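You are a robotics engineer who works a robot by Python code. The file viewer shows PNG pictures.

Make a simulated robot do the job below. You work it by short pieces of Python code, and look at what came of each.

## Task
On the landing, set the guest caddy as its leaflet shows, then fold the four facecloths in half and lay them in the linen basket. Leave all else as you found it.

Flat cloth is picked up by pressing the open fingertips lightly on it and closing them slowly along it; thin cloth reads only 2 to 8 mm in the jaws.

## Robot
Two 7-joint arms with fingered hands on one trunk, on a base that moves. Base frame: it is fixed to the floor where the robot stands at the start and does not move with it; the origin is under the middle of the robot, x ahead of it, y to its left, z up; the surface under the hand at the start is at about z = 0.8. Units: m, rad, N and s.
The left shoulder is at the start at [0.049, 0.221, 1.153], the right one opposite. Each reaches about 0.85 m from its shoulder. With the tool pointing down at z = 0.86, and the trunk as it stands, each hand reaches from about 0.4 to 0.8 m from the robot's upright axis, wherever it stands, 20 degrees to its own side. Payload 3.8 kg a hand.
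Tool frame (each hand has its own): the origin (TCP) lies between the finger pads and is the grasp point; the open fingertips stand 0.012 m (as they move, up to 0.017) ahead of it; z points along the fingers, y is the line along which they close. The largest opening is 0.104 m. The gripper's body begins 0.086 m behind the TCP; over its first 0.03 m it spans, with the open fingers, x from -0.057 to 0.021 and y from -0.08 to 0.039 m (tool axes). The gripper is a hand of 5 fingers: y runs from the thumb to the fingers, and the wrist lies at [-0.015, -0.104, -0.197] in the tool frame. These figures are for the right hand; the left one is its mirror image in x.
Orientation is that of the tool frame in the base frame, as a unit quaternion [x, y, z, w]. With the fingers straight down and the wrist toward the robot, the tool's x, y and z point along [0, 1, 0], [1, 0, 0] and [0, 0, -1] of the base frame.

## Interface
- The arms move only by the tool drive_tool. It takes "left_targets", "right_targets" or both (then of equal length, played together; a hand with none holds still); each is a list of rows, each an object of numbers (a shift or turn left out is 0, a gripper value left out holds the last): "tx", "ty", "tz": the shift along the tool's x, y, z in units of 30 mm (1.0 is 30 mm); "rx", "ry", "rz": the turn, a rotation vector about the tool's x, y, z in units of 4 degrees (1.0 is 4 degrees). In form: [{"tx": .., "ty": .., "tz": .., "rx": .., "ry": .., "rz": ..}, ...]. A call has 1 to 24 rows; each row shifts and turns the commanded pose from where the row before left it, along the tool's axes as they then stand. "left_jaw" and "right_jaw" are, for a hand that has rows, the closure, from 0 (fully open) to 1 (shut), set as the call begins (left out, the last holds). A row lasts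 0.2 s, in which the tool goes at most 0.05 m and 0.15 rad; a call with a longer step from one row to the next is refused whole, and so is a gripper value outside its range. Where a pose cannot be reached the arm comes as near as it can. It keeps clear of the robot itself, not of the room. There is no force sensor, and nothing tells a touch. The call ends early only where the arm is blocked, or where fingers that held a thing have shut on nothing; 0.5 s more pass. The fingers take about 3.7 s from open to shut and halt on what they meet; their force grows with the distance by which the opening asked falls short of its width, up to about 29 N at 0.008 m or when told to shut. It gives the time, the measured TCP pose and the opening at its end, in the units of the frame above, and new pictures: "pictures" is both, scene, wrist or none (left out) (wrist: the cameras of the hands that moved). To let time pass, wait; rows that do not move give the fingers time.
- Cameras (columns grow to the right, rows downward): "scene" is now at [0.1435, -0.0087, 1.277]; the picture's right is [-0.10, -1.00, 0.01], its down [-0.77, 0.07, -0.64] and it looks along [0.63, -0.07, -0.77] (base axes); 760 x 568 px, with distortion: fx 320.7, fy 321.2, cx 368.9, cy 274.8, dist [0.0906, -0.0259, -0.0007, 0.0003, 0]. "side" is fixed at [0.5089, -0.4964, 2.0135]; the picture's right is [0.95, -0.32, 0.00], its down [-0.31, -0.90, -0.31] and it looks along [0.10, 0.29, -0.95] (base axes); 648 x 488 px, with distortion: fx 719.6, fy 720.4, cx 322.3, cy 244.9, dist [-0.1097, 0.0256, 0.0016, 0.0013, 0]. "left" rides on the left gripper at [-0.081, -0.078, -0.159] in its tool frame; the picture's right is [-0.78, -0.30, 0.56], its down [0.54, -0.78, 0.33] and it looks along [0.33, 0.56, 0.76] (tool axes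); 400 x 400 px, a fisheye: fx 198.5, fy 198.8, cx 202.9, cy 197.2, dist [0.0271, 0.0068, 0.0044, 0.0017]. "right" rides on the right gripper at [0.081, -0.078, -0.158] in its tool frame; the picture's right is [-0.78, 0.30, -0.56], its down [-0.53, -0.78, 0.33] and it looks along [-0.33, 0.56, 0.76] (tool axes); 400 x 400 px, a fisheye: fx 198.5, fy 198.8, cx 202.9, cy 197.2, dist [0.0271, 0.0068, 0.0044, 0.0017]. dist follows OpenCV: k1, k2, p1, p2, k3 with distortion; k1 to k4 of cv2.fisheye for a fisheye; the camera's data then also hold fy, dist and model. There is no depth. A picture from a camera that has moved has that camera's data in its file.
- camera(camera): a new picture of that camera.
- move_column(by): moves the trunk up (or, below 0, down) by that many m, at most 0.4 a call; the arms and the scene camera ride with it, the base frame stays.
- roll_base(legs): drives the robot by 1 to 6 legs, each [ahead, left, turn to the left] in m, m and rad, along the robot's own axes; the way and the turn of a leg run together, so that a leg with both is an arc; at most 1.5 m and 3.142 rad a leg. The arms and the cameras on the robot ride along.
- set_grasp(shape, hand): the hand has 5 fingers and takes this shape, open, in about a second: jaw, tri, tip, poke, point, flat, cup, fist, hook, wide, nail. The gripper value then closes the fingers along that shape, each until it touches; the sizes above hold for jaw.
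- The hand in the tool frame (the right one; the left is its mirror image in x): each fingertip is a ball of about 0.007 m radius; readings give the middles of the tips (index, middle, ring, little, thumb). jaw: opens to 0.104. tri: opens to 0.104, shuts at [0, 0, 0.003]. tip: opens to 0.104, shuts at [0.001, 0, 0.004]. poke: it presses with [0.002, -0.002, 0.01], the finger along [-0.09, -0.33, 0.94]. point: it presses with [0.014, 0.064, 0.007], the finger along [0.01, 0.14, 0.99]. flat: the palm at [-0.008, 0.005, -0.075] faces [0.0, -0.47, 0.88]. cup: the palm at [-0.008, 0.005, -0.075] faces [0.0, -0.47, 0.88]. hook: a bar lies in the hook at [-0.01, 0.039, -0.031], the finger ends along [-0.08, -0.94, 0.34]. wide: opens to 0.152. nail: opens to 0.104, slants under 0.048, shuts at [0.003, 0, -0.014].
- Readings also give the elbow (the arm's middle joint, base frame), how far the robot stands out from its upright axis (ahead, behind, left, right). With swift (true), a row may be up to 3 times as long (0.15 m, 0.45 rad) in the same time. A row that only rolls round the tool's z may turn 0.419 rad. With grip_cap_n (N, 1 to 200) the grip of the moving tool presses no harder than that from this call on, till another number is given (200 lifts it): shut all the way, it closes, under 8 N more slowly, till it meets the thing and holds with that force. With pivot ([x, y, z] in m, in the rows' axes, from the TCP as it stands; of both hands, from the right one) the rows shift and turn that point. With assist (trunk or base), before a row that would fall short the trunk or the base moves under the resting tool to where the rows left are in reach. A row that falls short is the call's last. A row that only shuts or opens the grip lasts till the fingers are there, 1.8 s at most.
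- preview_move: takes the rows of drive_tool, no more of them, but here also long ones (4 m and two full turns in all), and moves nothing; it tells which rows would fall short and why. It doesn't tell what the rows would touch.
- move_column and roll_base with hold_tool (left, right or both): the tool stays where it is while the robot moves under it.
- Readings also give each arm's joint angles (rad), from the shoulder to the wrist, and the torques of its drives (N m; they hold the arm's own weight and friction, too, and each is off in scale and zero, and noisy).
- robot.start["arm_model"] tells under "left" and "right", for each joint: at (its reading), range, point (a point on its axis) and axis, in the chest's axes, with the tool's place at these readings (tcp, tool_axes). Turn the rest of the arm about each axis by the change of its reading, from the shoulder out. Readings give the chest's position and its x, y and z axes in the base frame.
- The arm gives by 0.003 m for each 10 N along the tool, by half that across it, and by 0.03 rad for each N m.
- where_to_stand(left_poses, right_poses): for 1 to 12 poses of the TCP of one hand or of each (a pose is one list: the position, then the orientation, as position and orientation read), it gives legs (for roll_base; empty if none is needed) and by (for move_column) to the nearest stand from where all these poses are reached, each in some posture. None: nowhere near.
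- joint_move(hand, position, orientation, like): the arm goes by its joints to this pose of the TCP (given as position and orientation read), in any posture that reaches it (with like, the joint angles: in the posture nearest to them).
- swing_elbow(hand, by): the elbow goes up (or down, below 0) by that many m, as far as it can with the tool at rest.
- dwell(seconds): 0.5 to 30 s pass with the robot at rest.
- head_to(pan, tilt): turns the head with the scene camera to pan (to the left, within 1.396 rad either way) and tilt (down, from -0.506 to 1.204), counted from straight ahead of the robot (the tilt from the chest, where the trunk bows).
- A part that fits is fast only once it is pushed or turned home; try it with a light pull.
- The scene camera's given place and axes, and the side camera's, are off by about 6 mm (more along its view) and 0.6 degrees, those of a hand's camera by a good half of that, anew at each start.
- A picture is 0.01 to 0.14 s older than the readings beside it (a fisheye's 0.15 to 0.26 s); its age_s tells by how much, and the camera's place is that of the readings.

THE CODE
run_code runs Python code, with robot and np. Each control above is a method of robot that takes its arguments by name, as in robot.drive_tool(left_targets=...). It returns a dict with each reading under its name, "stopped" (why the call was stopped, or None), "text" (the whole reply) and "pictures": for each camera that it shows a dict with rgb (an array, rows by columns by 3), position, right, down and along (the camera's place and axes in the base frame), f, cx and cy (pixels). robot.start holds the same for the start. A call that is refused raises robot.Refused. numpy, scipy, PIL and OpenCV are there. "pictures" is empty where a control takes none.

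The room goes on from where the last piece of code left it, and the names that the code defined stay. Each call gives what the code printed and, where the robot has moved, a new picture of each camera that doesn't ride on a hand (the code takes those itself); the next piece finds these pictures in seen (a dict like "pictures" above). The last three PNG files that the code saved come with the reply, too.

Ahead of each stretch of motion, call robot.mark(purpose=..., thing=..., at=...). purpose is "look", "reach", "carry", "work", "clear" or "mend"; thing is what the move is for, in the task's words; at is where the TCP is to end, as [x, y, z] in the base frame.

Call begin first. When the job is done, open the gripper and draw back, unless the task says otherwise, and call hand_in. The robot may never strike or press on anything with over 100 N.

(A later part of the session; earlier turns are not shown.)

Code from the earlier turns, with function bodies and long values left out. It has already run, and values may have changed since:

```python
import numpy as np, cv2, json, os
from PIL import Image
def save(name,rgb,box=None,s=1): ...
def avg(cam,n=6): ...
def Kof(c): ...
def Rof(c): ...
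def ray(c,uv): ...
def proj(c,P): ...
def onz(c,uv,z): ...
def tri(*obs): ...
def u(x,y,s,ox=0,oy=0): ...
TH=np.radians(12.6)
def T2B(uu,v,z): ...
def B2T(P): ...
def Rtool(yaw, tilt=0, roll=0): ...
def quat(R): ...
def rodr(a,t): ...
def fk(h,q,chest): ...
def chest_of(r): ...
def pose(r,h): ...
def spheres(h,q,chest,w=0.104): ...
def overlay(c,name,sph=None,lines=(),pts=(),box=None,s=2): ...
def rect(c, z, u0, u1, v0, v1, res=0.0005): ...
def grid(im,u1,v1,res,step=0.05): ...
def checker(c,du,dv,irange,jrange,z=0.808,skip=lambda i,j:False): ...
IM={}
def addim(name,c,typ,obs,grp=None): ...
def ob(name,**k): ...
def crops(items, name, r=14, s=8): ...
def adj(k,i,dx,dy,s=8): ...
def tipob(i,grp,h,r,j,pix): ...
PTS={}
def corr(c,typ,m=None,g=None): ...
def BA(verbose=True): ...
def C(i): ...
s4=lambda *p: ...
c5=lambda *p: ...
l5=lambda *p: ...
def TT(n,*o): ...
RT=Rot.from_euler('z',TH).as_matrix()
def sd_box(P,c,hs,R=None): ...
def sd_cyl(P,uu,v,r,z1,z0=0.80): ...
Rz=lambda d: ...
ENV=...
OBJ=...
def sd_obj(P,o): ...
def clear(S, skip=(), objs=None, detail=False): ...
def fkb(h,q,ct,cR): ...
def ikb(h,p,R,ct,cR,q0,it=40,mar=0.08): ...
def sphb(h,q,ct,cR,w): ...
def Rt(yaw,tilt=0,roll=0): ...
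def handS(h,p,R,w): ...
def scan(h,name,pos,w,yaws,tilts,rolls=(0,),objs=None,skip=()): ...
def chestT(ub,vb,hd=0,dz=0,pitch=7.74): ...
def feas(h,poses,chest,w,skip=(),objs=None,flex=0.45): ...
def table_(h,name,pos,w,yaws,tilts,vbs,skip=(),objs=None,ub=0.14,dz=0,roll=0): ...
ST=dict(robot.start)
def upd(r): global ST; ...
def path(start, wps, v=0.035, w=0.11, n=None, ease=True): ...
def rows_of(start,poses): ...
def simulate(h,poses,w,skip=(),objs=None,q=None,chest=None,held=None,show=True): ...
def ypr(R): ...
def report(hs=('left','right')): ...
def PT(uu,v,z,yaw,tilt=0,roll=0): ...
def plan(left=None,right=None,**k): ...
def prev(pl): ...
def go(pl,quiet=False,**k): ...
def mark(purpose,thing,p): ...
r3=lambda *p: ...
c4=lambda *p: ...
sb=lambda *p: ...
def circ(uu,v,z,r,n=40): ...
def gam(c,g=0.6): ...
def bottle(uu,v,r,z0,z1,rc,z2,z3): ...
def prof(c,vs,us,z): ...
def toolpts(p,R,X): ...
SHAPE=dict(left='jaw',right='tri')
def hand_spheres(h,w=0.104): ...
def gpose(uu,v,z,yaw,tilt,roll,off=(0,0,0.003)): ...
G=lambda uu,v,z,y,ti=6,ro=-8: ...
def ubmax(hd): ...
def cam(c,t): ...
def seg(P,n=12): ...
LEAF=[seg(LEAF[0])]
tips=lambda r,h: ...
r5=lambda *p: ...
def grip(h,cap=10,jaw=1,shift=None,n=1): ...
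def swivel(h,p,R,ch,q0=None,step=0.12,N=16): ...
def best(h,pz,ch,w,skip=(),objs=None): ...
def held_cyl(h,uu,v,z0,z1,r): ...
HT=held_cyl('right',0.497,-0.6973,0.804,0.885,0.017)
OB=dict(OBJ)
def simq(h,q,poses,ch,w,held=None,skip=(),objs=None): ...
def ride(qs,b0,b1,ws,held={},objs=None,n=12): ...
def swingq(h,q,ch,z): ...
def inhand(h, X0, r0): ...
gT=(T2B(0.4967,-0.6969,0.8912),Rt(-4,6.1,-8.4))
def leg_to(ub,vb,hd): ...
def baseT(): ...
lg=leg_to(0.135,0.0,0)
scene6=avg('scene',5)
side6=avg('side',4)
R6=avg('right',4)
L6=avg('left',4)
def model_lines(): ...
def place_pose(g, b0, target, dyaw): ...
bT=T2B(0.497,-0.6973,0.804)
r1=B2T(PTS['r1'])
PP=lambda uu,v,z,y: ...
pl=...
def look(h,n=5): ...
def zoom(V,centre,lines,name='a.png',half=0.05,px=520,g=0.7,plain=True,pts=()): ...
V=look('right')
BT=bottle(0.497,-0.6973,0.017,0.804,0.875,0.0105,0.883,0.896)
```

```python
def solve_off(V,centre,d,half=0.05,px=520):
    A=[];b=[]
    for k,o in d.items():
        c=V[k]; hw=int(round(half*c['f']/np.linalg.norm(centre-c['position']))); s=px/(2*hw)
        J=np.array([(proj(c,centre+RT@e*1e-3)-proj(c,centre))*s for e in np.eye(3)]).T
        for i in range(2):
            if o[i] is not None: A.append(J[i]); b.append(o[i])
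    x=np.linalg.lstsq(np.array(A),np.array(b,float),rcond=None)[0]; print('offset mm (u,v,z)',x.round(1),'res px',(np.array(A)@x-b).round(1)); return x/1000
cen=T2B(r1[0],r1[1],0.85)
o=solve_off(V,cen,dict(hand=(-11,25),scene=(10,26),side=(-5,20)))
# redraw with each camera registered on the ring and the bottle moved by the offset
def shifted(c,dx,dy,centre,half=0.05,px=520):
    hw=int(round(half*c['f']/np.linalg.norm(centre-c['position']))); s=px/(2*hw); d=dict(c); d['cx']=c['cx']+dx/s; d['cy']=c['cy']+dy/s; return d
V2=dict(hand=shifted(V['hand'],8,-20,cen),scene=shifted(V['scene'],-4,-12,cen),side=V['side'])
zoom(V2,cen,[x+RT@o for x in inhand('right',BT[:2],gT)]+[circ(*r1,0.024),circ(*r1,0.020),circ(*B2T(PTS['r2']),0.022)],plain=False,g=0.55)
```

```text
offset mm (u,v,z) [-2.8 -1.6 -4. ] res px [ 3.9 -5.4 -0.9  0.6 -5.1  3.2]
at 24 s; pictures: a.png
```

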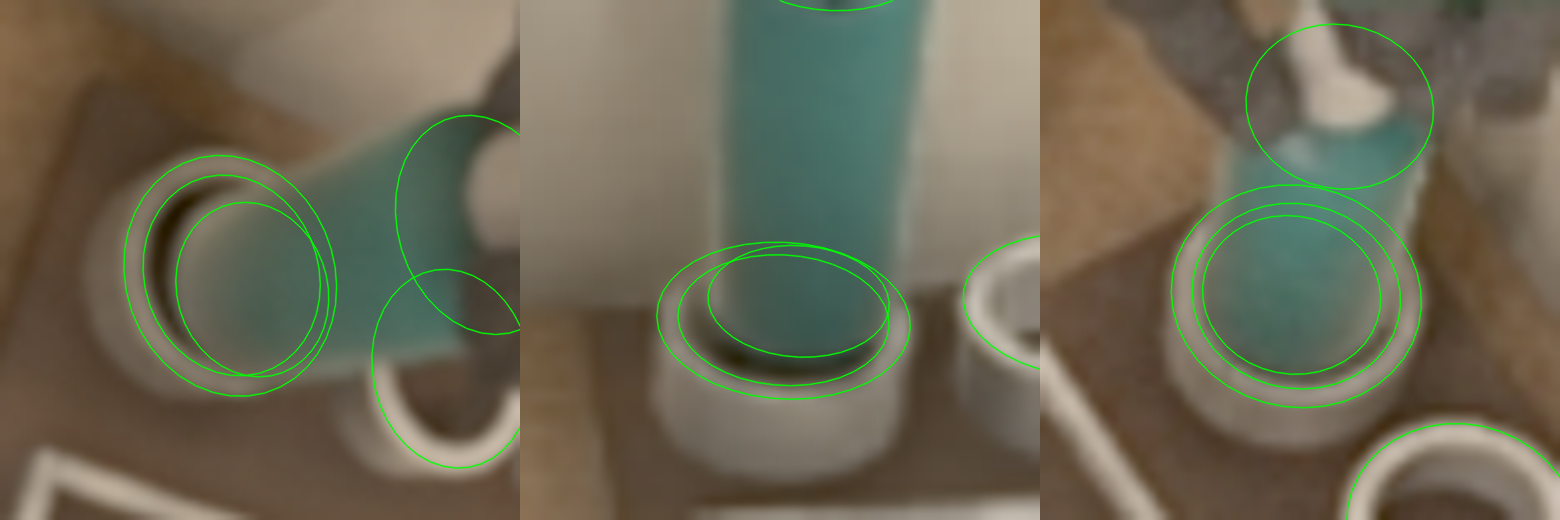

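```python
def rel(h,*ds):
    p,R=pose(ST,h); return [(p+RT@np.array(d),R) for d in ds]
mark('carry','teal bottle',rel('right',(0.0028,0.0018,-0.025))[0][0])
pl=dict(right=rel('right',(0.002,0.0013,-0.001),(0.0028,0.0018,-0.003),(0.0028,0.0018,-0.007),(0.0028,0.0018,-0.013),(0.0028,0.0018,-0.019),(0.0028,0.0018,-0.023),(0.0028,0.0018,-0.025)))
r=go(pl); print(B2T(pl['right'][-1][0]),ST['right_fingertips'])
V=look('right')
zoom(V,T2B(r1[0],r1[1],0.86),[circ(*r1,0.024),circ(*r1,0.020)]+bottle(r1[0],r1[1],0.017,0.8175,0.889,0.0105,0.897,0.911)[1:],half=0.07)
```

```text
right uvz [ 0.8634 -0.1365  0.9096] yaw,tilt,roll [-8.1  6.1 -8.4] w 0.0125 q [1.883, 0.25, -2.122, 1.011, 1.216, -0.902, 1.112] elbow [ 0.471 -0.272  1.187]
stopped None t 26.1 base [0.1322, 0.0272, 0.214] chest [0.1432, 0.0311, 1.1567] [0.9683, 0.2095, -0.1363]
[ 0.8639 -0.1365  0.9101] [[0.0086, 0.0122, 0.0045], [-0.0088, 0.0108, 0.0035], [-0.0256, -0.0047, -0.0652], [-0.0373, -0.0056, -0.0706], [0.0002, -0.0171, 0.003]]
at 26 s; pictures: scene, side, a.png
```

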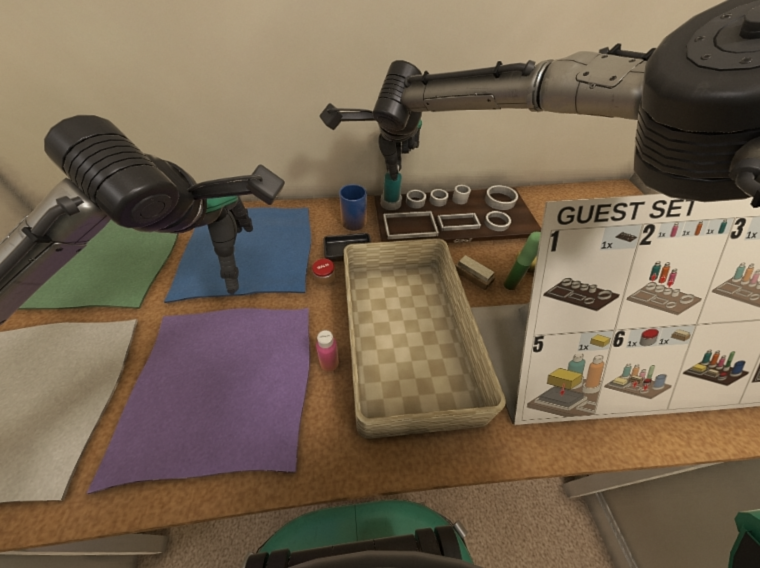

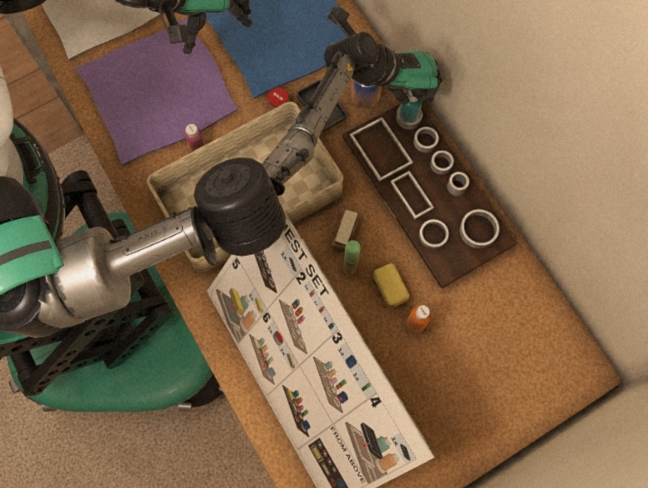

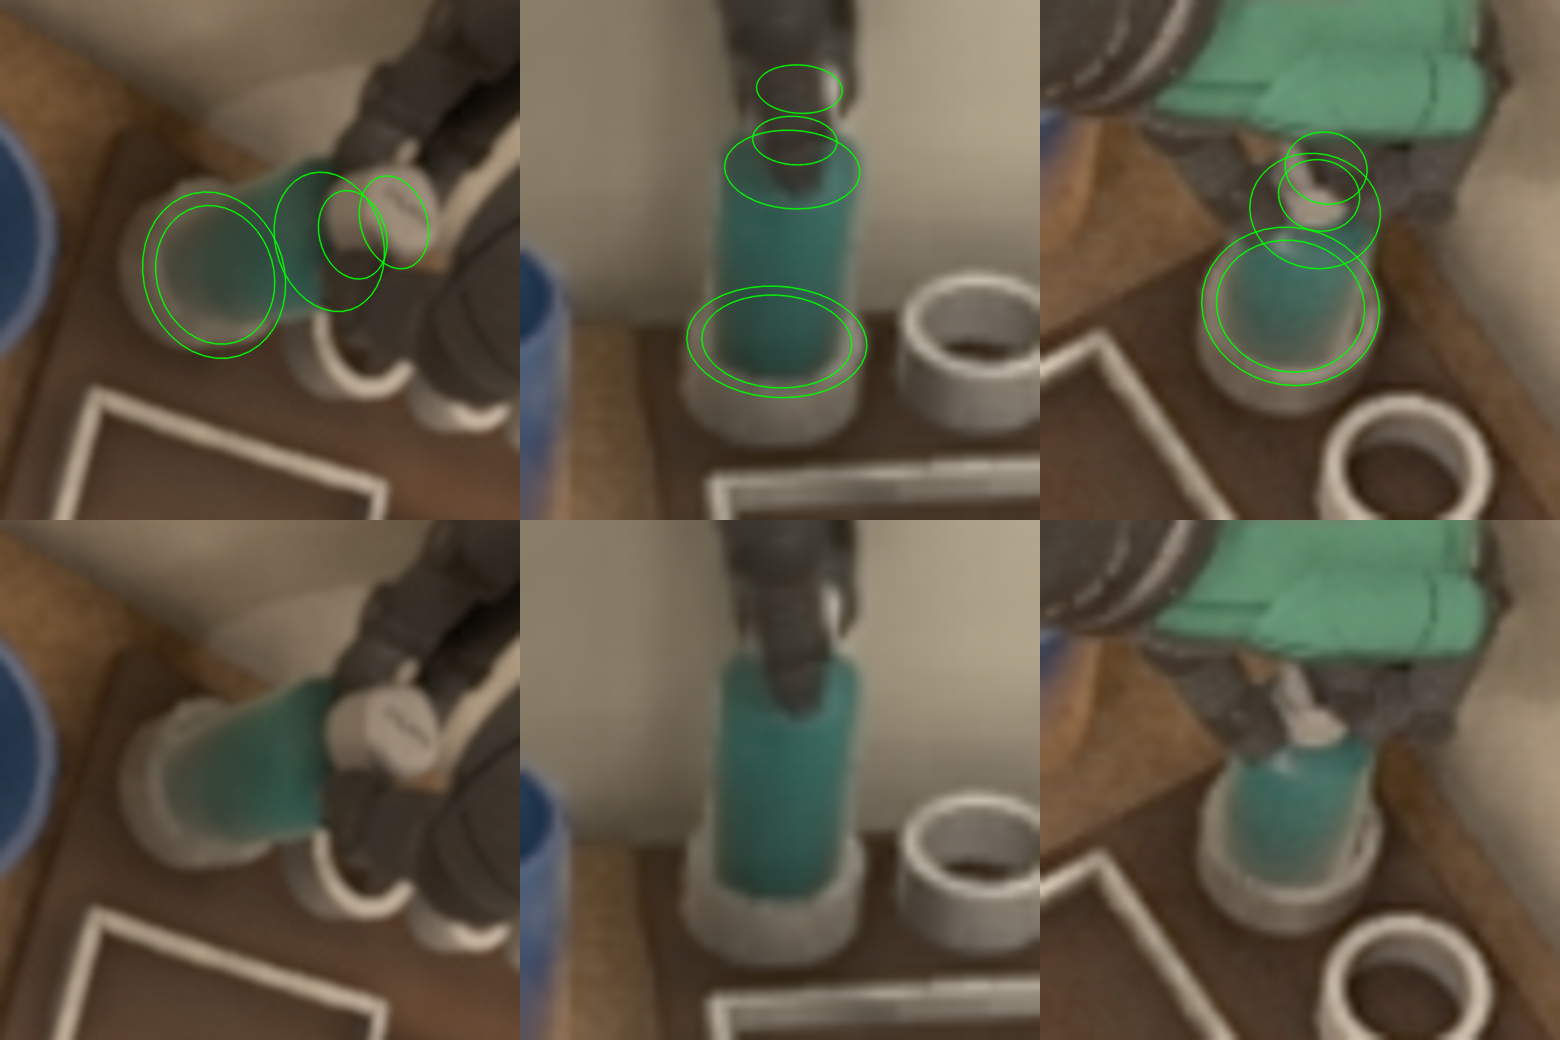

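```python
def release(h,thing,jaw,down=0.001,wait=3,up=(),**k):
    ds=[(0,0,-down)]*(1+wait)+list(up); pl={h:rel(h,*ds)}
    mark('clear',thing,pl[h][-1][0]); return go(pl,**{h+'_jaw':jaw},**k)
r=release('right','teal bottle',0.64,down=0.0015,wait=4,up=[(-0.001,0,0.006),(-0.002,0,0.02),(-0.005,0,0.04),(-0.01,0.002,0.052)])
V=look('right',4)
BT1=bottle(r1[0],r1[1],0.017,0.8175,0.889,0.0105,0.897,0.911)
zoom(V,T2B(r1[0],r1[1],0.87),[circ(*r1,0.024)]+BT1[1:],half=0.07)
OBJ['teal']=('c',r1[0],r1[1],0.017,0.911); print(ST['right_fingertips'])
```

```text
right uvz [ 0.8532 -0.1346  0.9613] yaw,tilt,roll [-8.1  6.1 -8.4] w 0.0383 q [1.974, 0.302, -2.068, 1.105, 1.239, -0.99, 1.082] elbow [ 0.464 -0.286  1.213]
stopped None t 28.4 base [0.1322, 0.0272, 0.214] chest [0.1431, 0.0311, 1.1567] [0.9683, 0.2095, -0.1363]
[[0.0086, 0.0261, 0.0042], [-0.0097, 0.0255, 0.004], [-0.0256, -0.0068, -0.0545], [-0.0366, -0.0079, -0.0611], [0.0003, -0.0268, 0.0024]]
at 28 s; pictures: scene, side, a.png
```

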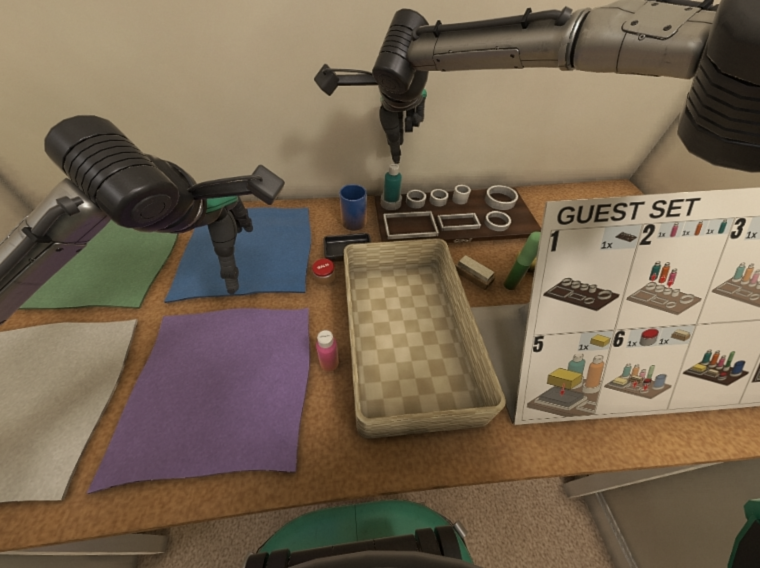

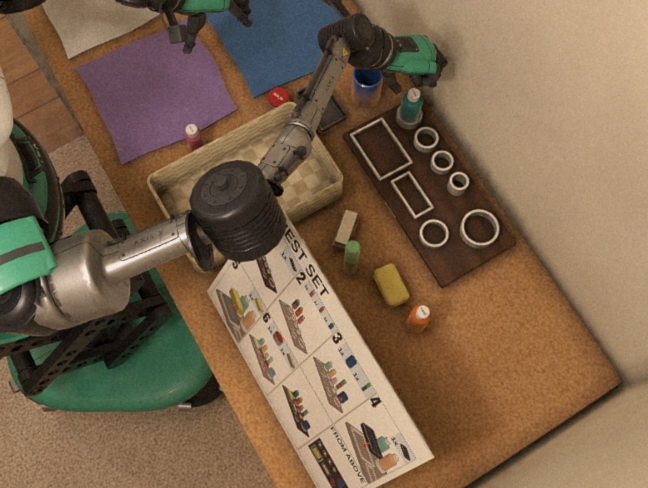

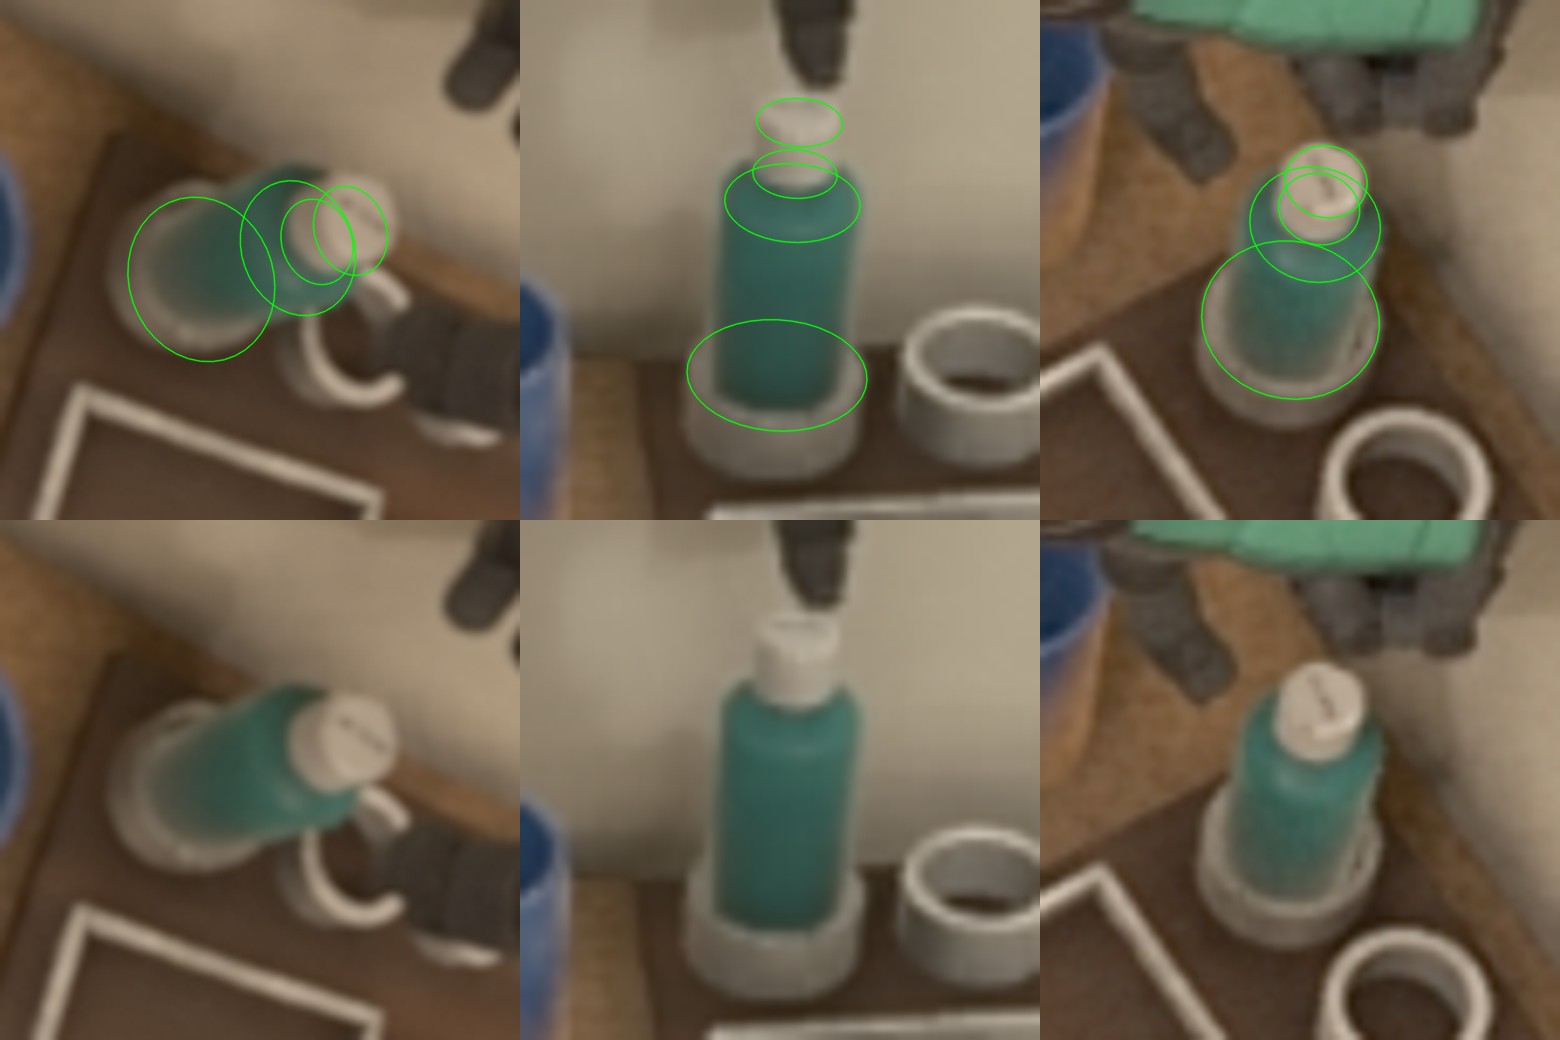

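```python
def autock(c,irange=range(1,11),jrange=range(0,5),thr=0.8):
    ck=PTS['ck']; e1=np.array([np.cos(ck[3]),np.sin(ck[3]),0]); e2=np.array([e1[1],-e1[0],0]); out={}
    g=np.arange(-0.018,0.0181,0.0005); A_,B_=np.meshgrid(g,g,indexing='ij'); k=20; ax=np.arange(-k,k+1); Tm=cv2.GaussianBlur(np.outer(np.sign(ax),np.sign(ax)).astype(np.float32),(0,0),2.5)
    gray=c['rgb'].astype(np.float32).mean(2)
    for i in irange:
        for j in jrange:
            P=ck[:3]+e1*ck[4]*i+e2*ck[5]*j; X=P+A_[...,None]*e1+B_[...,None]*e2
            if (P-c['position'])@c['along']<0.02: continue
            m=proj(c,X.reshape(-1,3)).reshape(len(g),len(g),2).astype(np.float32)
            w=cv2.matchTemplate(cv2.remap(gray,m[...,0],m[...,1],cv2.INTER_CUBIC),Tm*SG*(-1)**(i+j),cv2.TM_CCOEFF_NORMED); a,b=np.unravel_index(w.argmax(),w.shape)
            if w.max()<thr or min(a,b)<1 or max(a,b)>w.shape[0]-2: continue
            ya=a+0.5*(w[a-1,b]-w[a+1,b])/(w[a-1,b]-2*w[a,b]+w[a+1,b]); xb=b+0.5*(w[a,b-1]-w[a,b+1])/(w[a,b-1]-2*w[a,b]+w[a,b+1])
            out[f'ck{i}_{j}']=tuple(proj(c,P+e1*(ya-16)*0.0005+e2*(xb-16)*0.0005))
    return out
SG=1
if len(autock(C('scene0')))<10: SG=-1
for n,c,t in (('scene6',scene6,'scene'),('L6',L6,'left'),('R6',R6,'right')):
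    addim(n,c,t,autock(cam(c,t))); print(n,len(IM[n]['obs']))
IM['scene6']['sig']=[.001,.001,.001,.002,.002,.002]
cand={}
for n in ('scene6','L6','R6'):
    c=cam(IM[n]['c'],IM[n]['typ'])
    for k in ('r1','r2','r3','r4','r5','r6','cup','pink','pNR','pNL','pFR','pFL','bNR','bNL','bFR','wFR','lTL','lBL'):
        m=proj(c,PTS[k]); H,W=c['rgb'].shape[:2]
        if (PTS[k]-c['position'])@c['along']>0 and 14<m[0]<W-14 and 14<m[1]<H-14 and c['rgb'][int(m[1]),int(m[0])].mean()>15: cand[k,n]=m
it=[(IM[n]['c'],m,k+' '+n) for (k,n),m in cand.items()]
crops(it[:28],'a.png'); crops(it[28:],'b.png')
```

```text
scene6 46
L6 12
R6 46
at 28 s; pictures: a.png, b.png
```

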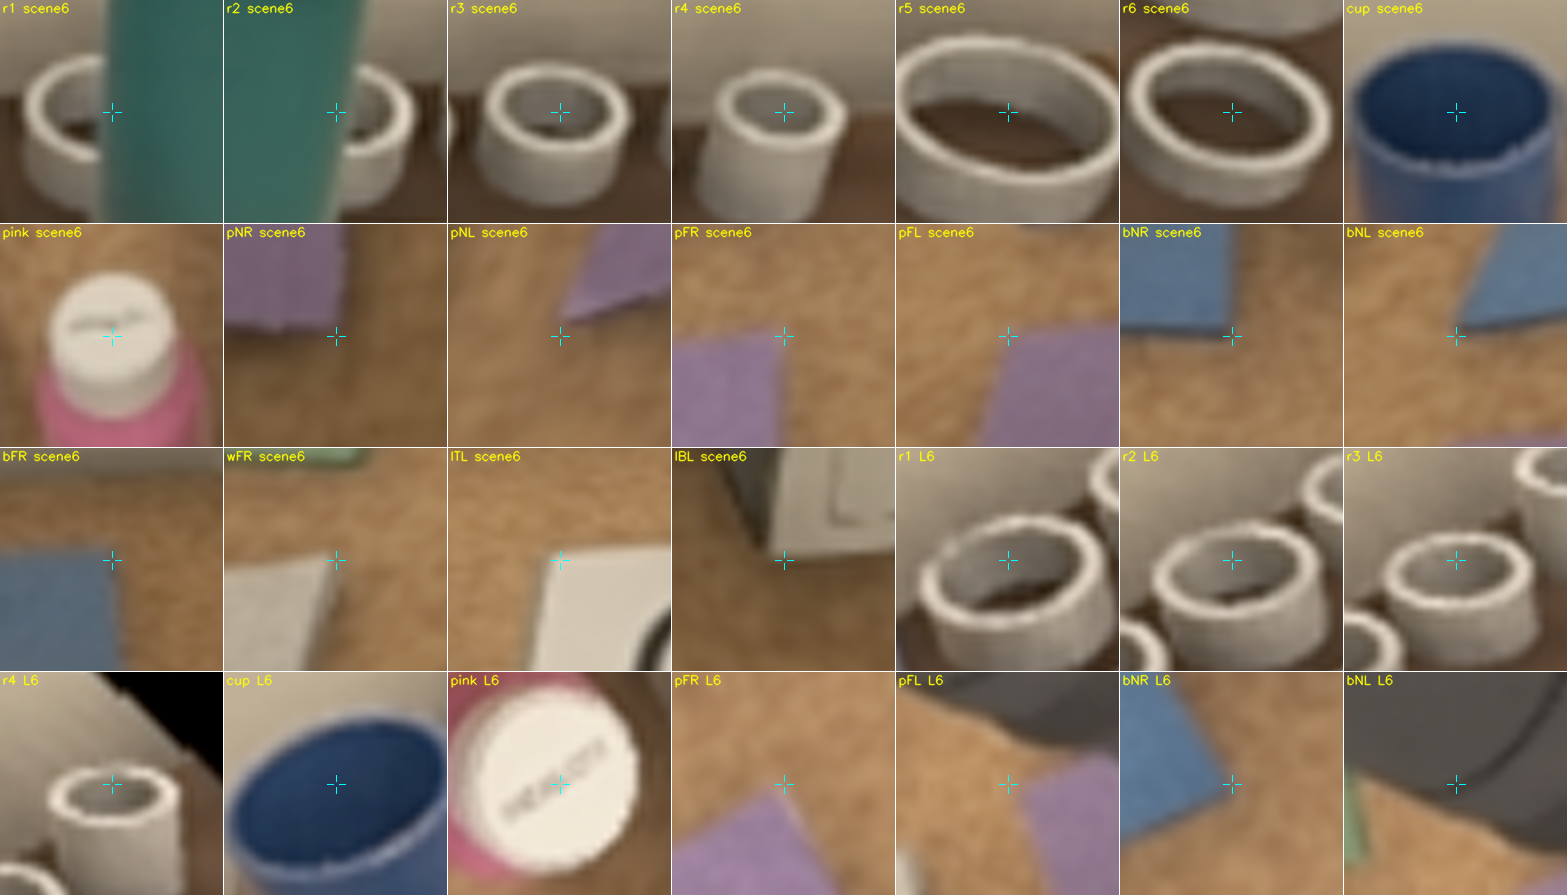

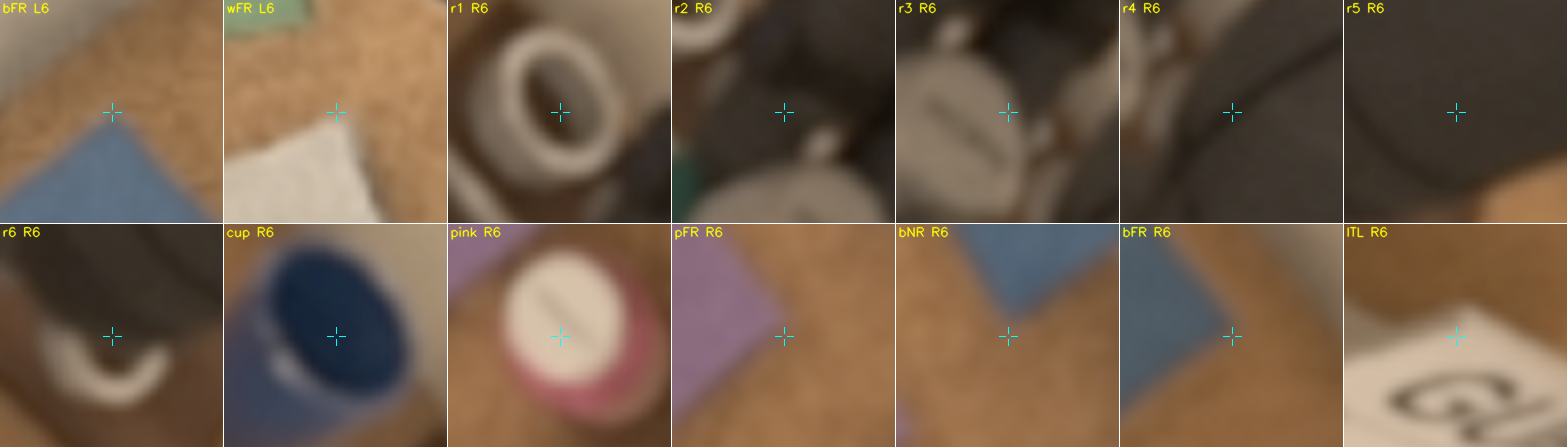

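```python
for n,d in dict(scene6=dict(r3=(-2,-4),r4=(-2,-3),r5=(-1,-3),r6=(-2,-4),cup=(-3,-6),pink=(-1,-9),pNR=(0,-10),pNL=(1,-16),pFR=(-1,-7),pFL=(-3,-9),bNR=(-4,-7),bNL=(1,-10),bFR=(3,-11),wFR=(-5,-7),lTL=(-12,-8),lBL=(-16,-2)),
  L6=dict(r1=(6,13),r2=(4,10),r3=(3,12),r4=(2,12),cup=(3,9),pink=(-2,-4),pFR=(-6,2),pFL=(7,4),bNR=(0,9),bFR=(3,4),wFR=(9,2)),
  R6=dict(r1=(0,-9),cup=(3,-14),pink=(5,-17),pFR=(3,-18),bNR=(4,-12),bFR=(6,-8),lTL=(10,-33))).items():
    for k,o in d.items(): IM[n]['obs'][k]=tuple(cand[k,n]+np.array(o)/8)
BA()
```

```text
side0 rms 0.37 []
scene0 rms 0.32 []
L0 rms 0.43 [('ck2_0', [-0.1, -1.3]), ('ck2_1', [-1.1, -0.1])]
R0 rms 0.37 []
R1 rms 0.21 []
scene1 rms 0.29 []
R2 rms 0.14 []
scene6 rms 0.46 [('ck2_0', [0.3, -1.3]), ('ck2_1', [-1.1, -0.5]), ('ck2_3', [-0.1, -1.1]), ('ck10_0', [0.2, -1.1])]
L6 rms 0.39 [('ck6_0', [1.1, -0.1]), ('ck7_0', [1.1, 0.5])]
R6 rms 0.49 [('ck1_2', [-0.3, -1.0]), ('ck1_3', [1.1, 0.0]), ('ck2_0', [1.3, -0.7]), ('ck3_0', [-0.2, 1.3]), ('ck5_0', [0.1, 1.2])]
tip side0 L0 [-1.2  1.1]; tip side0 L0 [-1.6 -0. ]; tip scene0 L0 [1.7 1.9]; tip scene0 L0 [ 0.7 -1.1]; tip L0 L0 [1.2 1.1]; tip L0 L0 [-1.2 -0.5]; tip scene0 R0 [-0.8  0.9]; tip scene0 R0 [-0.7 -0.6]; tip R0 R0 [-0.9  0.3]; tip R0 R0 [ 0.9 -1.8]; tip R1 R1 [ 1.4 -0.5]; tip R1 R1 [0.4 0.7]; tip R1 R1 [ 0.7 -0.3]; tip scene1 R1 [0.7 2.8]; tip scene1 R1 [0.9 0.6]; tip R2 R2 [-0.2 -0.7]; tip R2 R2 [-1.2  0.6]; tip R2 R2 [ 0.2 -0. ]; tip scene2 R2 [ 1.1 -0.4]; 
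side [-2.0763 -0.9832 -3.7511] [-0.0551  0.4734 -0.4888]
scene [ 3.2353  1.7372 -5.3191] [0.5162 0.5781 0.1075]
left [ 1.6482  0.1635 -0.457 ] [ 0.2655 -0.4484 -0.1586]
right [-0.0362  3.3227  5.8157] [-0.3655  0.2595 -0.0452]
L0 [2.1868 0.5222 0.0138] [ 0.0716 -0.1877  0.0558]
R0 [-0.1647 -0.4508 -1.0961] [-0.0734 -0.009  -0.0206]
R1 [ 0.2649  1.4991 -0.391 ] [-0.097   0.1745 -0.0685]
R2 [ 0.458  -0.7772  0.2868] [ 0.0904  0.0029 -0.0739]
scene6 [-0.347  -0.4381  0.1495] [-0.0694  0.052   0.0336]
L6 [0.1046 0.4134 1.4534] [ 0.0476 -0.1551  0.0228]
R6 [-2.5807 -0.5284 -0.5726] [-0.0941 -0.1194 -0.0157]
ck [0.414  0.0286 0.8074 0.2149 0.025  0.0252] 12.312742045025107
pNR [0.3611 0.0602 0.802 ]
pFR [0.601  0.0473 0.8081]
pFL [0.6135 0.2865 0.8033]
bNR [0.6396 0.0542 0.8041]
bNL [0.6425 0.2919 0.8036]
bFR [0.8791 0.05   0.8061]
wFR [0.6102 0.3236 0.8055]
lTL [ 0.5343 -0.2356  1.0657]
lTR [ 0.5281 -0.6547  1.069 ]
lBL [ 0.3843 -0.2344  0.8077]
pink [0.4984 0.0144 0.8841]
cup [ 0.8257 -0.0498  0.8813]
r1 [ 0.8639 -0.1384  0.8365]
r2 [ 0.8639 -0.1956  0.8361]
r3 [ 0.8627 -0.2486  0.8368]
r4 [ 0.8622 -0.2996  0.8469]
r5 [ 0.848  -0.3878  0.8373]
r6 [ 0.774  -0.354   0.8308]
green [ 0.618  -0.3257  0.9272]
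x34 [ 0.4489 -0.5444  0.9276]
x23 [ 0.4496 -0.4458  0.9264]
faTL [ 0.422  -0.5505  0.882 ]
faBL [ 0.402  -0.5503  0.8454]
inTR [ 0.512  -0.6446  1.0423]
pNL [0.3709 0.2973 0.8027]
wNR [0.3682 0.3222 0.8028]
lBR [ 0.3786 -0.6538  0.8093]
tNR [ 0.323  -0.7348  0.8028]
faTR [ 0.4208 -0.6399  0.8826]
faBR [ 0.4003 -0.6408  0.8454]
teal [ 0.4969 -0.6978  0.8969]
at 28 s; pictures: none, as the robot has not moved
```

```python
SHAPE['left']='tri'
def sphb(h,q,ct,cR,w):
    p,R,P,A=fkb(h,q,ct,cR); s=hand_spheres(h,w); n=len(q)
    X=[np.einsum('nij,kj->nki',R,s[:,:3])+p[:,None]]; r=list(s[:,3])
    for k in (-0.025,0,0.025): X.append((P[:,5]+A[:,5]*k)[:,None]); r.append(0.029)
    for k in np.linspace(0,0.9,7): X.append((P[:,4]+(P[:,5]-P[:,4])*k)[:,None]); r.append(0.028)
    for k,rr in ((0,0.074),(0.5,0.045),(1,0.036)): X.append((P[:,3]+(P[:,4]-P[:,3])*k)[:,None]); r.append(rr)
    for k in np.linspace(0.2,0.85,4): X.append((P[:,1]+(P[:,3]-P[:,1])*k)[:,None]); r.append(0.055)
    X=np.concatenate(X,1); return np.concatenate([X,np.broadcast_to(np.array(r)[None,:,None],(n,len(r),1))],2),P
def bot(uu,v,r,zt): return ('c',uu,v,r,zt)
FIN=dict(teal=bot(0.862,-0.1385,0.015,0.912),pink=bot(0.861,-0.2485,0.013,0.899),orange=bot(0.862,-0.1955,0.014,0.916),cup=bot(0.847,-0.387,0.0275,0.896),green=bot(0.860,-0.2995,0.011,0.942),
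  dish=('b',0.781,-0.168,0.029,0.046,0.836,0),soap=('b',0.781,-0.168,0.022,0.035,0.845,0),balm=bot(0.773,-0.3535,0.02,0.846),brush=('b',0.78,-0.273,0.0135,0.0345,0.846,0))
def hc(pos,yaw,ti,ro,w,objs,name,h='left',skip=()): 
    p,R=gpose(*pos,yaw,ti,ro); S=handS(h,p,R,w); wr=B2T(S[-1,:3]); return clear(S,(name,'ring_'+name,'caddy','table')+skip,objs),wr
SH=np.array([0.246,0.0,1.153])
def tab(name,pos,w,objs,yaws,tr):
    print(name,'yaws',list(yaws))
    for ti,ro in tr:
        o=[hc(pos,y,ti,ro,w,objs,name) for y in yaws]
        print('  t%d r%d: '%(ti,ro)+' '.join('%4d/%.2f'%(1000*c,np.linalg.norm(wr-SH)) for c,wr in o))
O=dict(OBJ); O['teal']=FIN['teal']; TR=[(0,0),(8,0),(8,8),(8,-8),(15,0)]
for n,zp,w,yp,yq in (('pink',0.879,0.021,(-45,-30,-15,0),(-45,-30,-15,0,15)),('orange',0.895,0.021,(-120,-110,-100,-90,-80),(-45,-30,-15,0,15)),('cup',0.872,0.055,(-30,-15,0,15),(-45,-30,-15,0)),('green',0.918,0.022,(-130,-120,-110,-100,-90),(-45,-30,-15,0,15)),('balm',0.827,0.04,(-30,-15,0,15),(-45,-30,-15,0,15))):
    tab(n,(O[n][1],O[n][2],zp),w+0.024,O,yp,TR); tab(n,(FIN[n][1],FIN[n][2],zp+0.0135),w+0.012,O,yq,TR); O[n]=FIN[n]
```

```text
pink yaws [-45, -30, -15, 0]
  t0 r0:    0/0.22    4/0.20   10/0.18   17/0.17
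  t8 r0:    2/0.22    6/0.19   11/0.17   18/0.15
  t8 r8:    1/0.20    5/0.17   10/0.16   17/0.15
  t8 r-8:    3/0.25    7/0.22   12/0.19   19/0.16
  t15 r0:    5/0.23    8/0.20   13/0.17   19/0.15
pink yaws [-45, -30, -15, 0, 15]
  t0 r0:    5/0.58   11/0.57   10/0.56   11/0.57   10/0.58
  t8 r0:   14/0.56   16/0.54   15/0.54   16/0.54   15/0.56
  t8 r8:   23/0.55   19/0.54   16/0.54   16/0.55   13/0.58
  t8 r-8:    6/0.57   14/0.55   14/0.54   16/0.53   16/0.54
  t15 r0:   22/0.54   21/0.52   20/0.52   21/0.53   20/0.55
orange yaws [-120, -110, -100, -90, -80]
  t0 r0:   60/0.62   53/0.60   36/0.58   20/0.56    8/0.55
  t8 r0:   56/0.61   56/0.59   42/0.57   24/0.55    9/0.53
  t8 r8:   56/0.59   49/0.57   29/0.55   12/0.53   -1/0.52
  t8 r-8:   56/0.64   56/0.62   56/0.59   43/0.57   26/0.55
  t15 r0:   53/0.62   53/0.59   50/0.56   30/0.54   13/0.52
orange yaws [-45, -30, -15, 0, 15]
  t0 r0:    5/0.57   11/0.55   10/0.54   10/0.54   10/0.55
  t8 r0:   14/0.55   16/0.53   14/0.52   15/0.52   14/0.53
  t8 r8:   15/0.53   19/0.52   16/0.52   15/0.53   13/0.55
  t8 r-8:    6/0.56   13/0.54   13/0.52   15/0.51   16/0.52
  t15 r0:   17/0.53   20/0.51   19/0.50   20/0.50   19/0.52
cup yaws [-30, -15, 0, 15]
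  t0 r0:   31/0.50   42/0.49   42/0.48   42/0.48
  t8 r0:   33/0.48   38/0.46   38/0.46   38/0.46
  t8 r8:   29/0.47   38/0.46   38/0.46   38/0.47
  t8 r-8:   36/0.50   38/0.47   38/0.46   39/0.45
  t15 r0:   35/0.47   34/0.45   33/0.44   34/0.45
cup yaws [-45, -30, -15, 0]
  t0 r0:   18/0.62   18/0.61   15/0.62   16/0.62
  t8 r0:   27/0.60   22/0.59   20/0.59   21/0.61
  t8 r8:   30/0.59   24/0.59   21/0.60   21/0.62
  t8 r-8:   18/0.61   20/0.59   19/0.58   21/0.59
  t15 r0:   30/0.58   25/0.57   23/0.58   24/0.59
green yaws [-130, -120, -110, -100, -90]
  t0 r0:   16/0.52   23/0.50   17/0.48    1/0.46   -6/0.44
  t8 r0:   15/0.52   23/0.50   29/0.48   12/0.46   -4/0.43
  t8 r8:   10/0.50   17/0.48   22/0.45   11/0.43   -2/0.41
  t8 r-8:   19/0.55   24/0.53   29/0.50   26/0.48    7/0.46
  t15 r0:   16/0.53   22/0.51   28/0.48   29/0.45   12/0.43
green yaws [-45, -30, -15, 0, 15]
  t0 r0:    6/0.59   12/0.58   10/0.58   11/0.58   10/0.60
  t8 r0:   15/0.57   17/0.56   15/0.55   16/0.56   15/0.58
  t8 r8:   23/0.56   19/0.55   16/0.56   16/0.58   13/0.60
  t8 r-8:    6/0.58   14/0.56   14/0.55   16/0.55   16/0.56
  t15 r0:   22/0.55   21/0.54   20/0.53   21/0.55   20/0.57
balm yaws [-30, -15, 0, 15]
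  t0 r0:   -2/0.38   -2/0.36   -2/0.35    1/0.35
  t8 r0:    2/0.36    2/0.34    2/0.33    4/0.33
  t8 r8:    2/0.35    1/0.33    1/0.33   -1/0.34
  t8 r-8:    1/0.38    2/0.35    3/0.33    6/0.32
  t15 r0:    7/0.36    7/0.33    7/0.32    3/0.32
balm yaws [-45, -30, -15, 0, 15]
  t0 r0:    0/0.55   -1/0.54   -2/0.54    0/0.55    9/0.57
  t8 r0:    4/0.53    3/0.52    3/0.52    4/0.54   10/0.56
  t8 r8:    6/0.52    3/0.52    2/0.53    1/0.55    6/0.58
  t8 r-8:    1/0.53    4/0.52    4/0.52    7/0.52   11/0.54
  t15 r0:    8/0.51    8/0.50    7/0.51    9/0.53   13/0.55
at 28 s; pictures: none, as the robot has not moved
```

```python
OBJ=dict(OBJ); OBJ['teal']=FIN['teal']
OBJ['pink']=('c',0.4984,0.0144,0.013,0.884); OBJ['green']=('c',0.618,-0.3257,0.011,0.927); OBJ['cup']=('c',0.8257,-0.0498,0.0275,0.8815)
ENV['wallB']=lambda P:0.927+0.012*(P[...,1]+0.15)-P[...,0]
GL=lambda uu,v,z,y,ti=8,ro=0: gpose(uu,v,z,y,ti,ro)
pl=plan(right=[PT(0.76,-0.14,1.06,-5,6,-5),PT(0.64,-0.19,1.14,0,6,0),PT(0.555,-0.25,1.15,5,6,0)],left=[GL(0.56,0.06,0.935,3),GL(0.505,0.018,0.925,5),GL(0.4984,0.0144,0.905,5)],v=0.035)
qr=simulate('right',pl['right'],0.04); ql=simulate('left',pl['left'],0.05); prev(pl)
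OB=dict(OBJ); OB.pop('pink')
S2=(0.095,-0.15,-30)
for carry in ([GL(0.4984,0.0144,0.877,5),GL(0.4984,0.0144,0.93,5),GL(0.55,0.12,0.99,15),GL(0.58,0.22,1.0,20)],):
    s0=pl['left'][-1]; ps=path(s0,carry,v=0.02); ql2,w,e,el,rr=simq('left',ql,ps,chest_of(ST),0.021,None,(),OB); print(ql2.round(2),w,e,el,rr)
    print(ride(dict(right=qr,left=ql2),baseT(),S2,dict(right=0.04,left=0.021),{},OB))
    ch=chestT(*S2); s0=fk('left',ql2,ch)[:2]; print(B2T(s0[0]),ypr(s0[1]),'right at',B2T(fk('right',qr,ch)[0]),B2T(fk('right',qr,ch)[2][3]))
    ps=path(s0,[GL(0.78,-0.19,0.985,-15),GL(0.86,-0.246,0.94,-15),GL(0.8627,-0.2486,0.891,-15)],v=0.02); q3,w,e,el,rr=simq('left',ql2,ps,ch,0.021,None,('ring_pink','wallB'),OB); print(q3.round(2),w,e,el,rr)
# scissor front
b=baseT(); Rb=Rz(np.degrees(ST['robot x, y, heading'][2])); o=np.array([*ST['robot x, y, heading'][:2],0])
L=[seg([o+Rb@np.array(p) for p in [(0.157,0.127,z),(0.157,-0.127,z),(0.1,-0.127,z),(0.1,0.127,z),(0.157,0.127,z)]]) for z in (0.77,)]
overlay(gam(cam(side6,'side'),0.5),'a.png',lines=L,box=(20,140,200,330),s=5)
overlay(gam(cam(scene6,'scene'),0.5),'b.png',lines=L,box=(220,480,500,568),s=4)
```

```text
right n 14 worst [((0.0317, 'wallB', 2), 0, 1.776297943278555e-16), ((0.0507, 'wallB', 2), 1, 4.63693622369382e-16), ((0.0674, 'leaflet', 19), 13, 2.5105158947411605e-16)] maxerr 0.0000 
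   q [ 2.64  1.41 -1.88  2.28  1.55 -1.41  0.8 ] elbow [ 0.235 -0.506  1.207] reach 0.313
left n 14 worst [((0.0193, 'pink', 19), 13, 0.013902013205624201), ((0.0236, 'pink', 19), 12, 0.020274285031552184), ((0.0343, 'pink', 19), 11, 0.03044596330655058)] maxerr 0.0304 
   q [ 1.07  0.49 -1.36  2.42  0.26 -1.98  1.54] elbow [0.41  0.331 0.995] reach 0.277
every row is in reach
[ 1.5   1.22 -1.24  2.45  0.84 -1.67  1.47] (0.0199, 'bL', 0, 1) 0.020110474432291362 [0.31 0.48 1.14] 0.26788020679526464
{'right': (0.0378, 'wallR', 51), 'left': (0.0465, 'leaflet', 23)}
[ 0.5904 -0.1777  1.005 ] [-9.6  8.1 -0. ] right at [ 0.3367 -0.574   1.152 ] [-0.0685 -0.6382  1.2087]
[ 1.41  0.74 -1.33  1.22  0.76 -0.98  0.92] (0.0436, 'ring_green', 0, 19) 9.100402399206408e-16 [0.53 0.06 1.09] 0.541842792744995
at 28 s; pictures: scene, side, a.png, b.png
```

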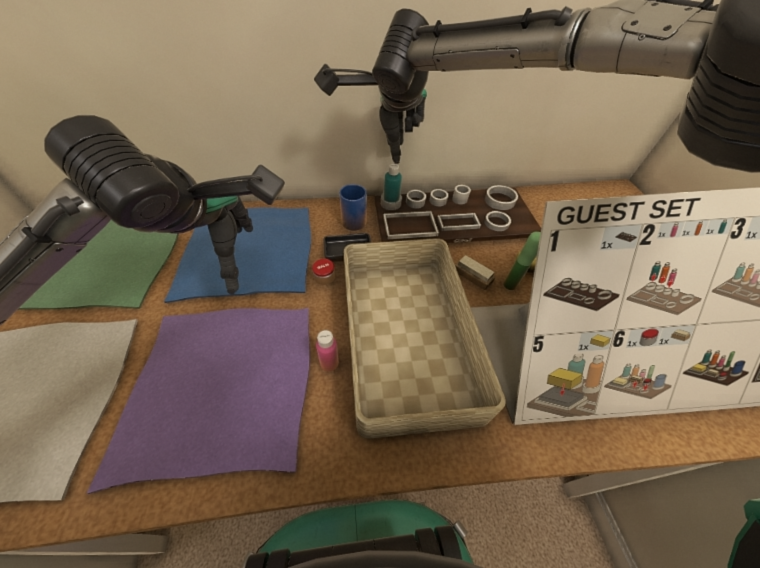

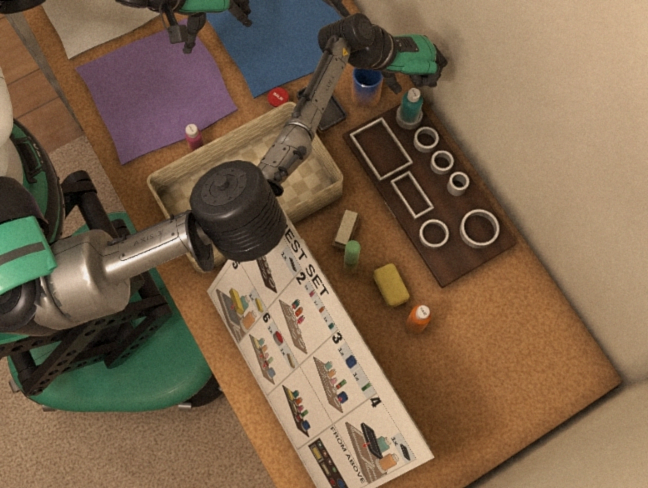

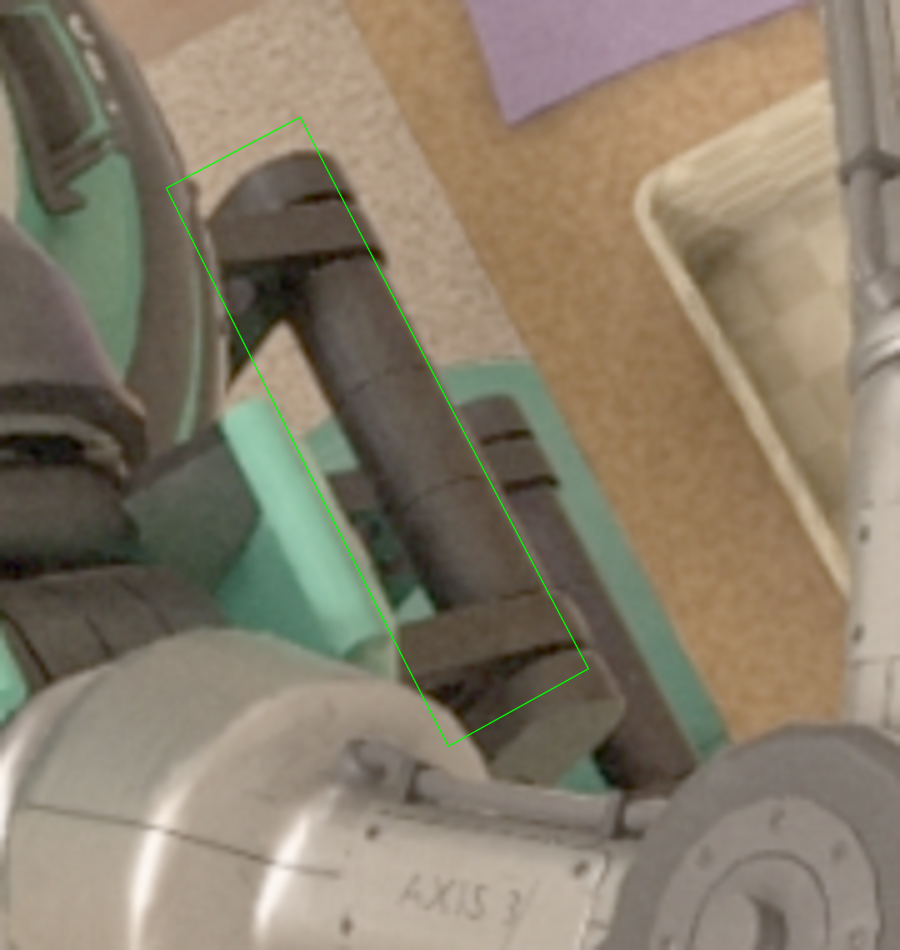

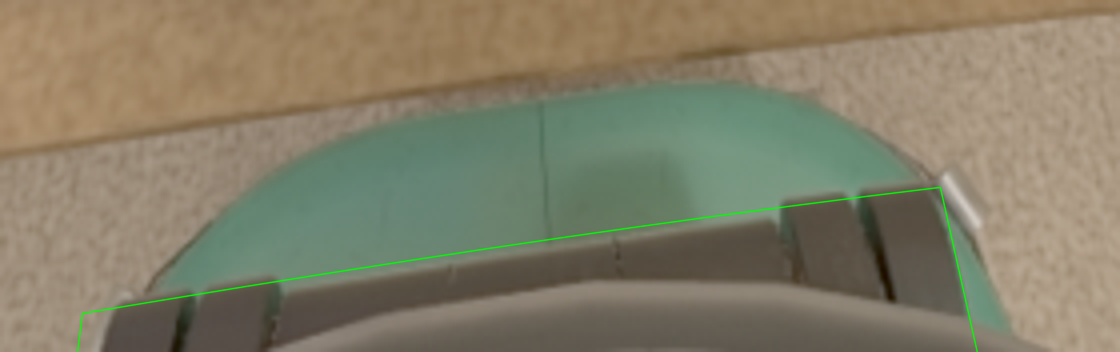

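```python
ch=chest_of(ST)
for y in (-25,-15,-5,5):
  for ti,ro in ((8,0),(5,-5),(8,-8)):
    Q=swivel('left',*GL(0.4984,0.0144,0.877,y,ti,ro),ch,q0=np.array(ST['left_joint angles']),step=0.06,N=14)
    if Q is None: print(y,ti,ro,None); continue
    P=fkb('left',Q,*ch)[2]; o=np.argsort(P[:,3,2])
    print(y,ti,ro,'q4 %.2f'%Q[0,3],'clr %.3f'%clear(handS('left',*GL(0.4984,0.0144,0.877,y,ti,ro),0.045),('pink',)),[(round(P[i,3,2],2),round(Q[i,5],2)) for i in o[:12:3]])
```

```text
-25 8 0 None
-25 5 -5 None
-25 8 -8 None
-15 8 0 None
-15 5 -5 None
-15 8 -8 None
-5 8 0 None
-5 5 -5 None
-5 8 -8 None
5 8 0 q4 2.39 clr 0.021 [(np.float64(0.86), np.float64(-1.75)), (np.float64(0.86), np.float64(-1.66)), (np.float64(0.87), np.float64(-1.61)), (np.float64(0.88), np.float64(-1.91))]
5 5 -5 q4 2.42 clr 0.021 [(np.float64(0.86), np.float64(-1.73)), (np.float64(0.86), np.float64(-1.8)), (np.float64(0.87), np.float64(-1.61)), (np.float64(0.88), np.float64(-1.86))]
5 8 -8 None
at 28 s; pictures: none, as the robot has not moved
```

```python
q=ST['right_joint angles']
for y in (0,15,30):
    ps=path(pose(ST,'right'),[GL(0.74,-0.09,0.985,y*0.3),GL(0.56,0.0,0.95,y*0.9),GL(0.5,0.014,0.915,y),GL(0.4984,0.0144,0.877,y)],v=0.02)
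    q1,w,e,el,rr=simq('right',q,ps,ch,0.05,None,('pink','wallB'),OBJ); print(y,q1.round(2),w,'%.4f'%e,el,'%.3f'%rr)
    for y2 in (-10,5):
        ps2=path(ps[-1],[GL(0.4984,0.0144,0.92,y),GL(0.56,-0.03,0.99,y),GL(0.76,-0.19,1.0,y2),GL(0.855,-0.246,0.94,y2),GL(0.8627,-0.2486,0.891,y2)],v=0.02)
        q2,w,e,el,rr=simq('right',q1,ps2[4:],ch,0.021,None,('ring_pink','wallB','ring_green'),OB); print('    ',y2,q2.round(2),w,'%.4f'%e,el,'%.3f'%rr)
```

```text
0 [ 2.04  0.23 -2.1   2.33  0.82 -1.47  2.26] (0.0177, 'bL', 5, 23) 0.0000 [ 0.46 -0.27  1.23] 0.301
     -10 [ 1.87  0.57 -2.12  1.15  1.16 -0.69  1.11] (0.0475, 'leaflet', 53, 26) 0.0000 [ 0.44 -0.36  1.18] 0.552
     5 [ 1.85  0.62 -2.09  1.12  1.42 -0.53  0.64] (0.0424, 'leaflet', 53, 26) 0.0000 [ 0.43 -0.37  1.17] 0.557
15 [ 2.01  0.39 -2.12  2.39  0.63 -1.3   2.01] (0.0177, 'bL', 19, 23) 0.0000 [ 0.46 -0.31  1.22] 0.283
     -10 [ 1.88  0.57 -2.13  1.15  1.16 -0.69  1.12] (0.0484, 'leaflet', 53, 26) 0.0000 [ 0.44 -0.36  1.18] 0.552
     5 [ 1.86  0.62 -2.1   1.12  1.43 -0.52  0.64] (0.0434, 'leaflet', 53, 26) 0.0000 [ 0.44 -0.37  1.17] 0.557
30 [ 1.97  0.56 -2.12  2.42  0.52 -1.09  1.72] (0.01, 'bL', 19, 23) 0.0000 [ 0.44 -0.36  1.2 ] 0.276
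     -10 [ 1.88  0.56 -2.14  1.15  1.17 -0.68  1.12] (0.0494, 'leaflet', 53, 26) 0.0000 [ 0.44 -0.36  1.18] 0.552
     5 [ 1.86  0.62 -2.11  1.12  1.43 -0.52  0.64] (0.0445, 'leaflet', 53, 26) 0.0000 [ 0.44 -0.37  1.18] 0.557
at 28 s; pictures: none, as the robot has not moved
```

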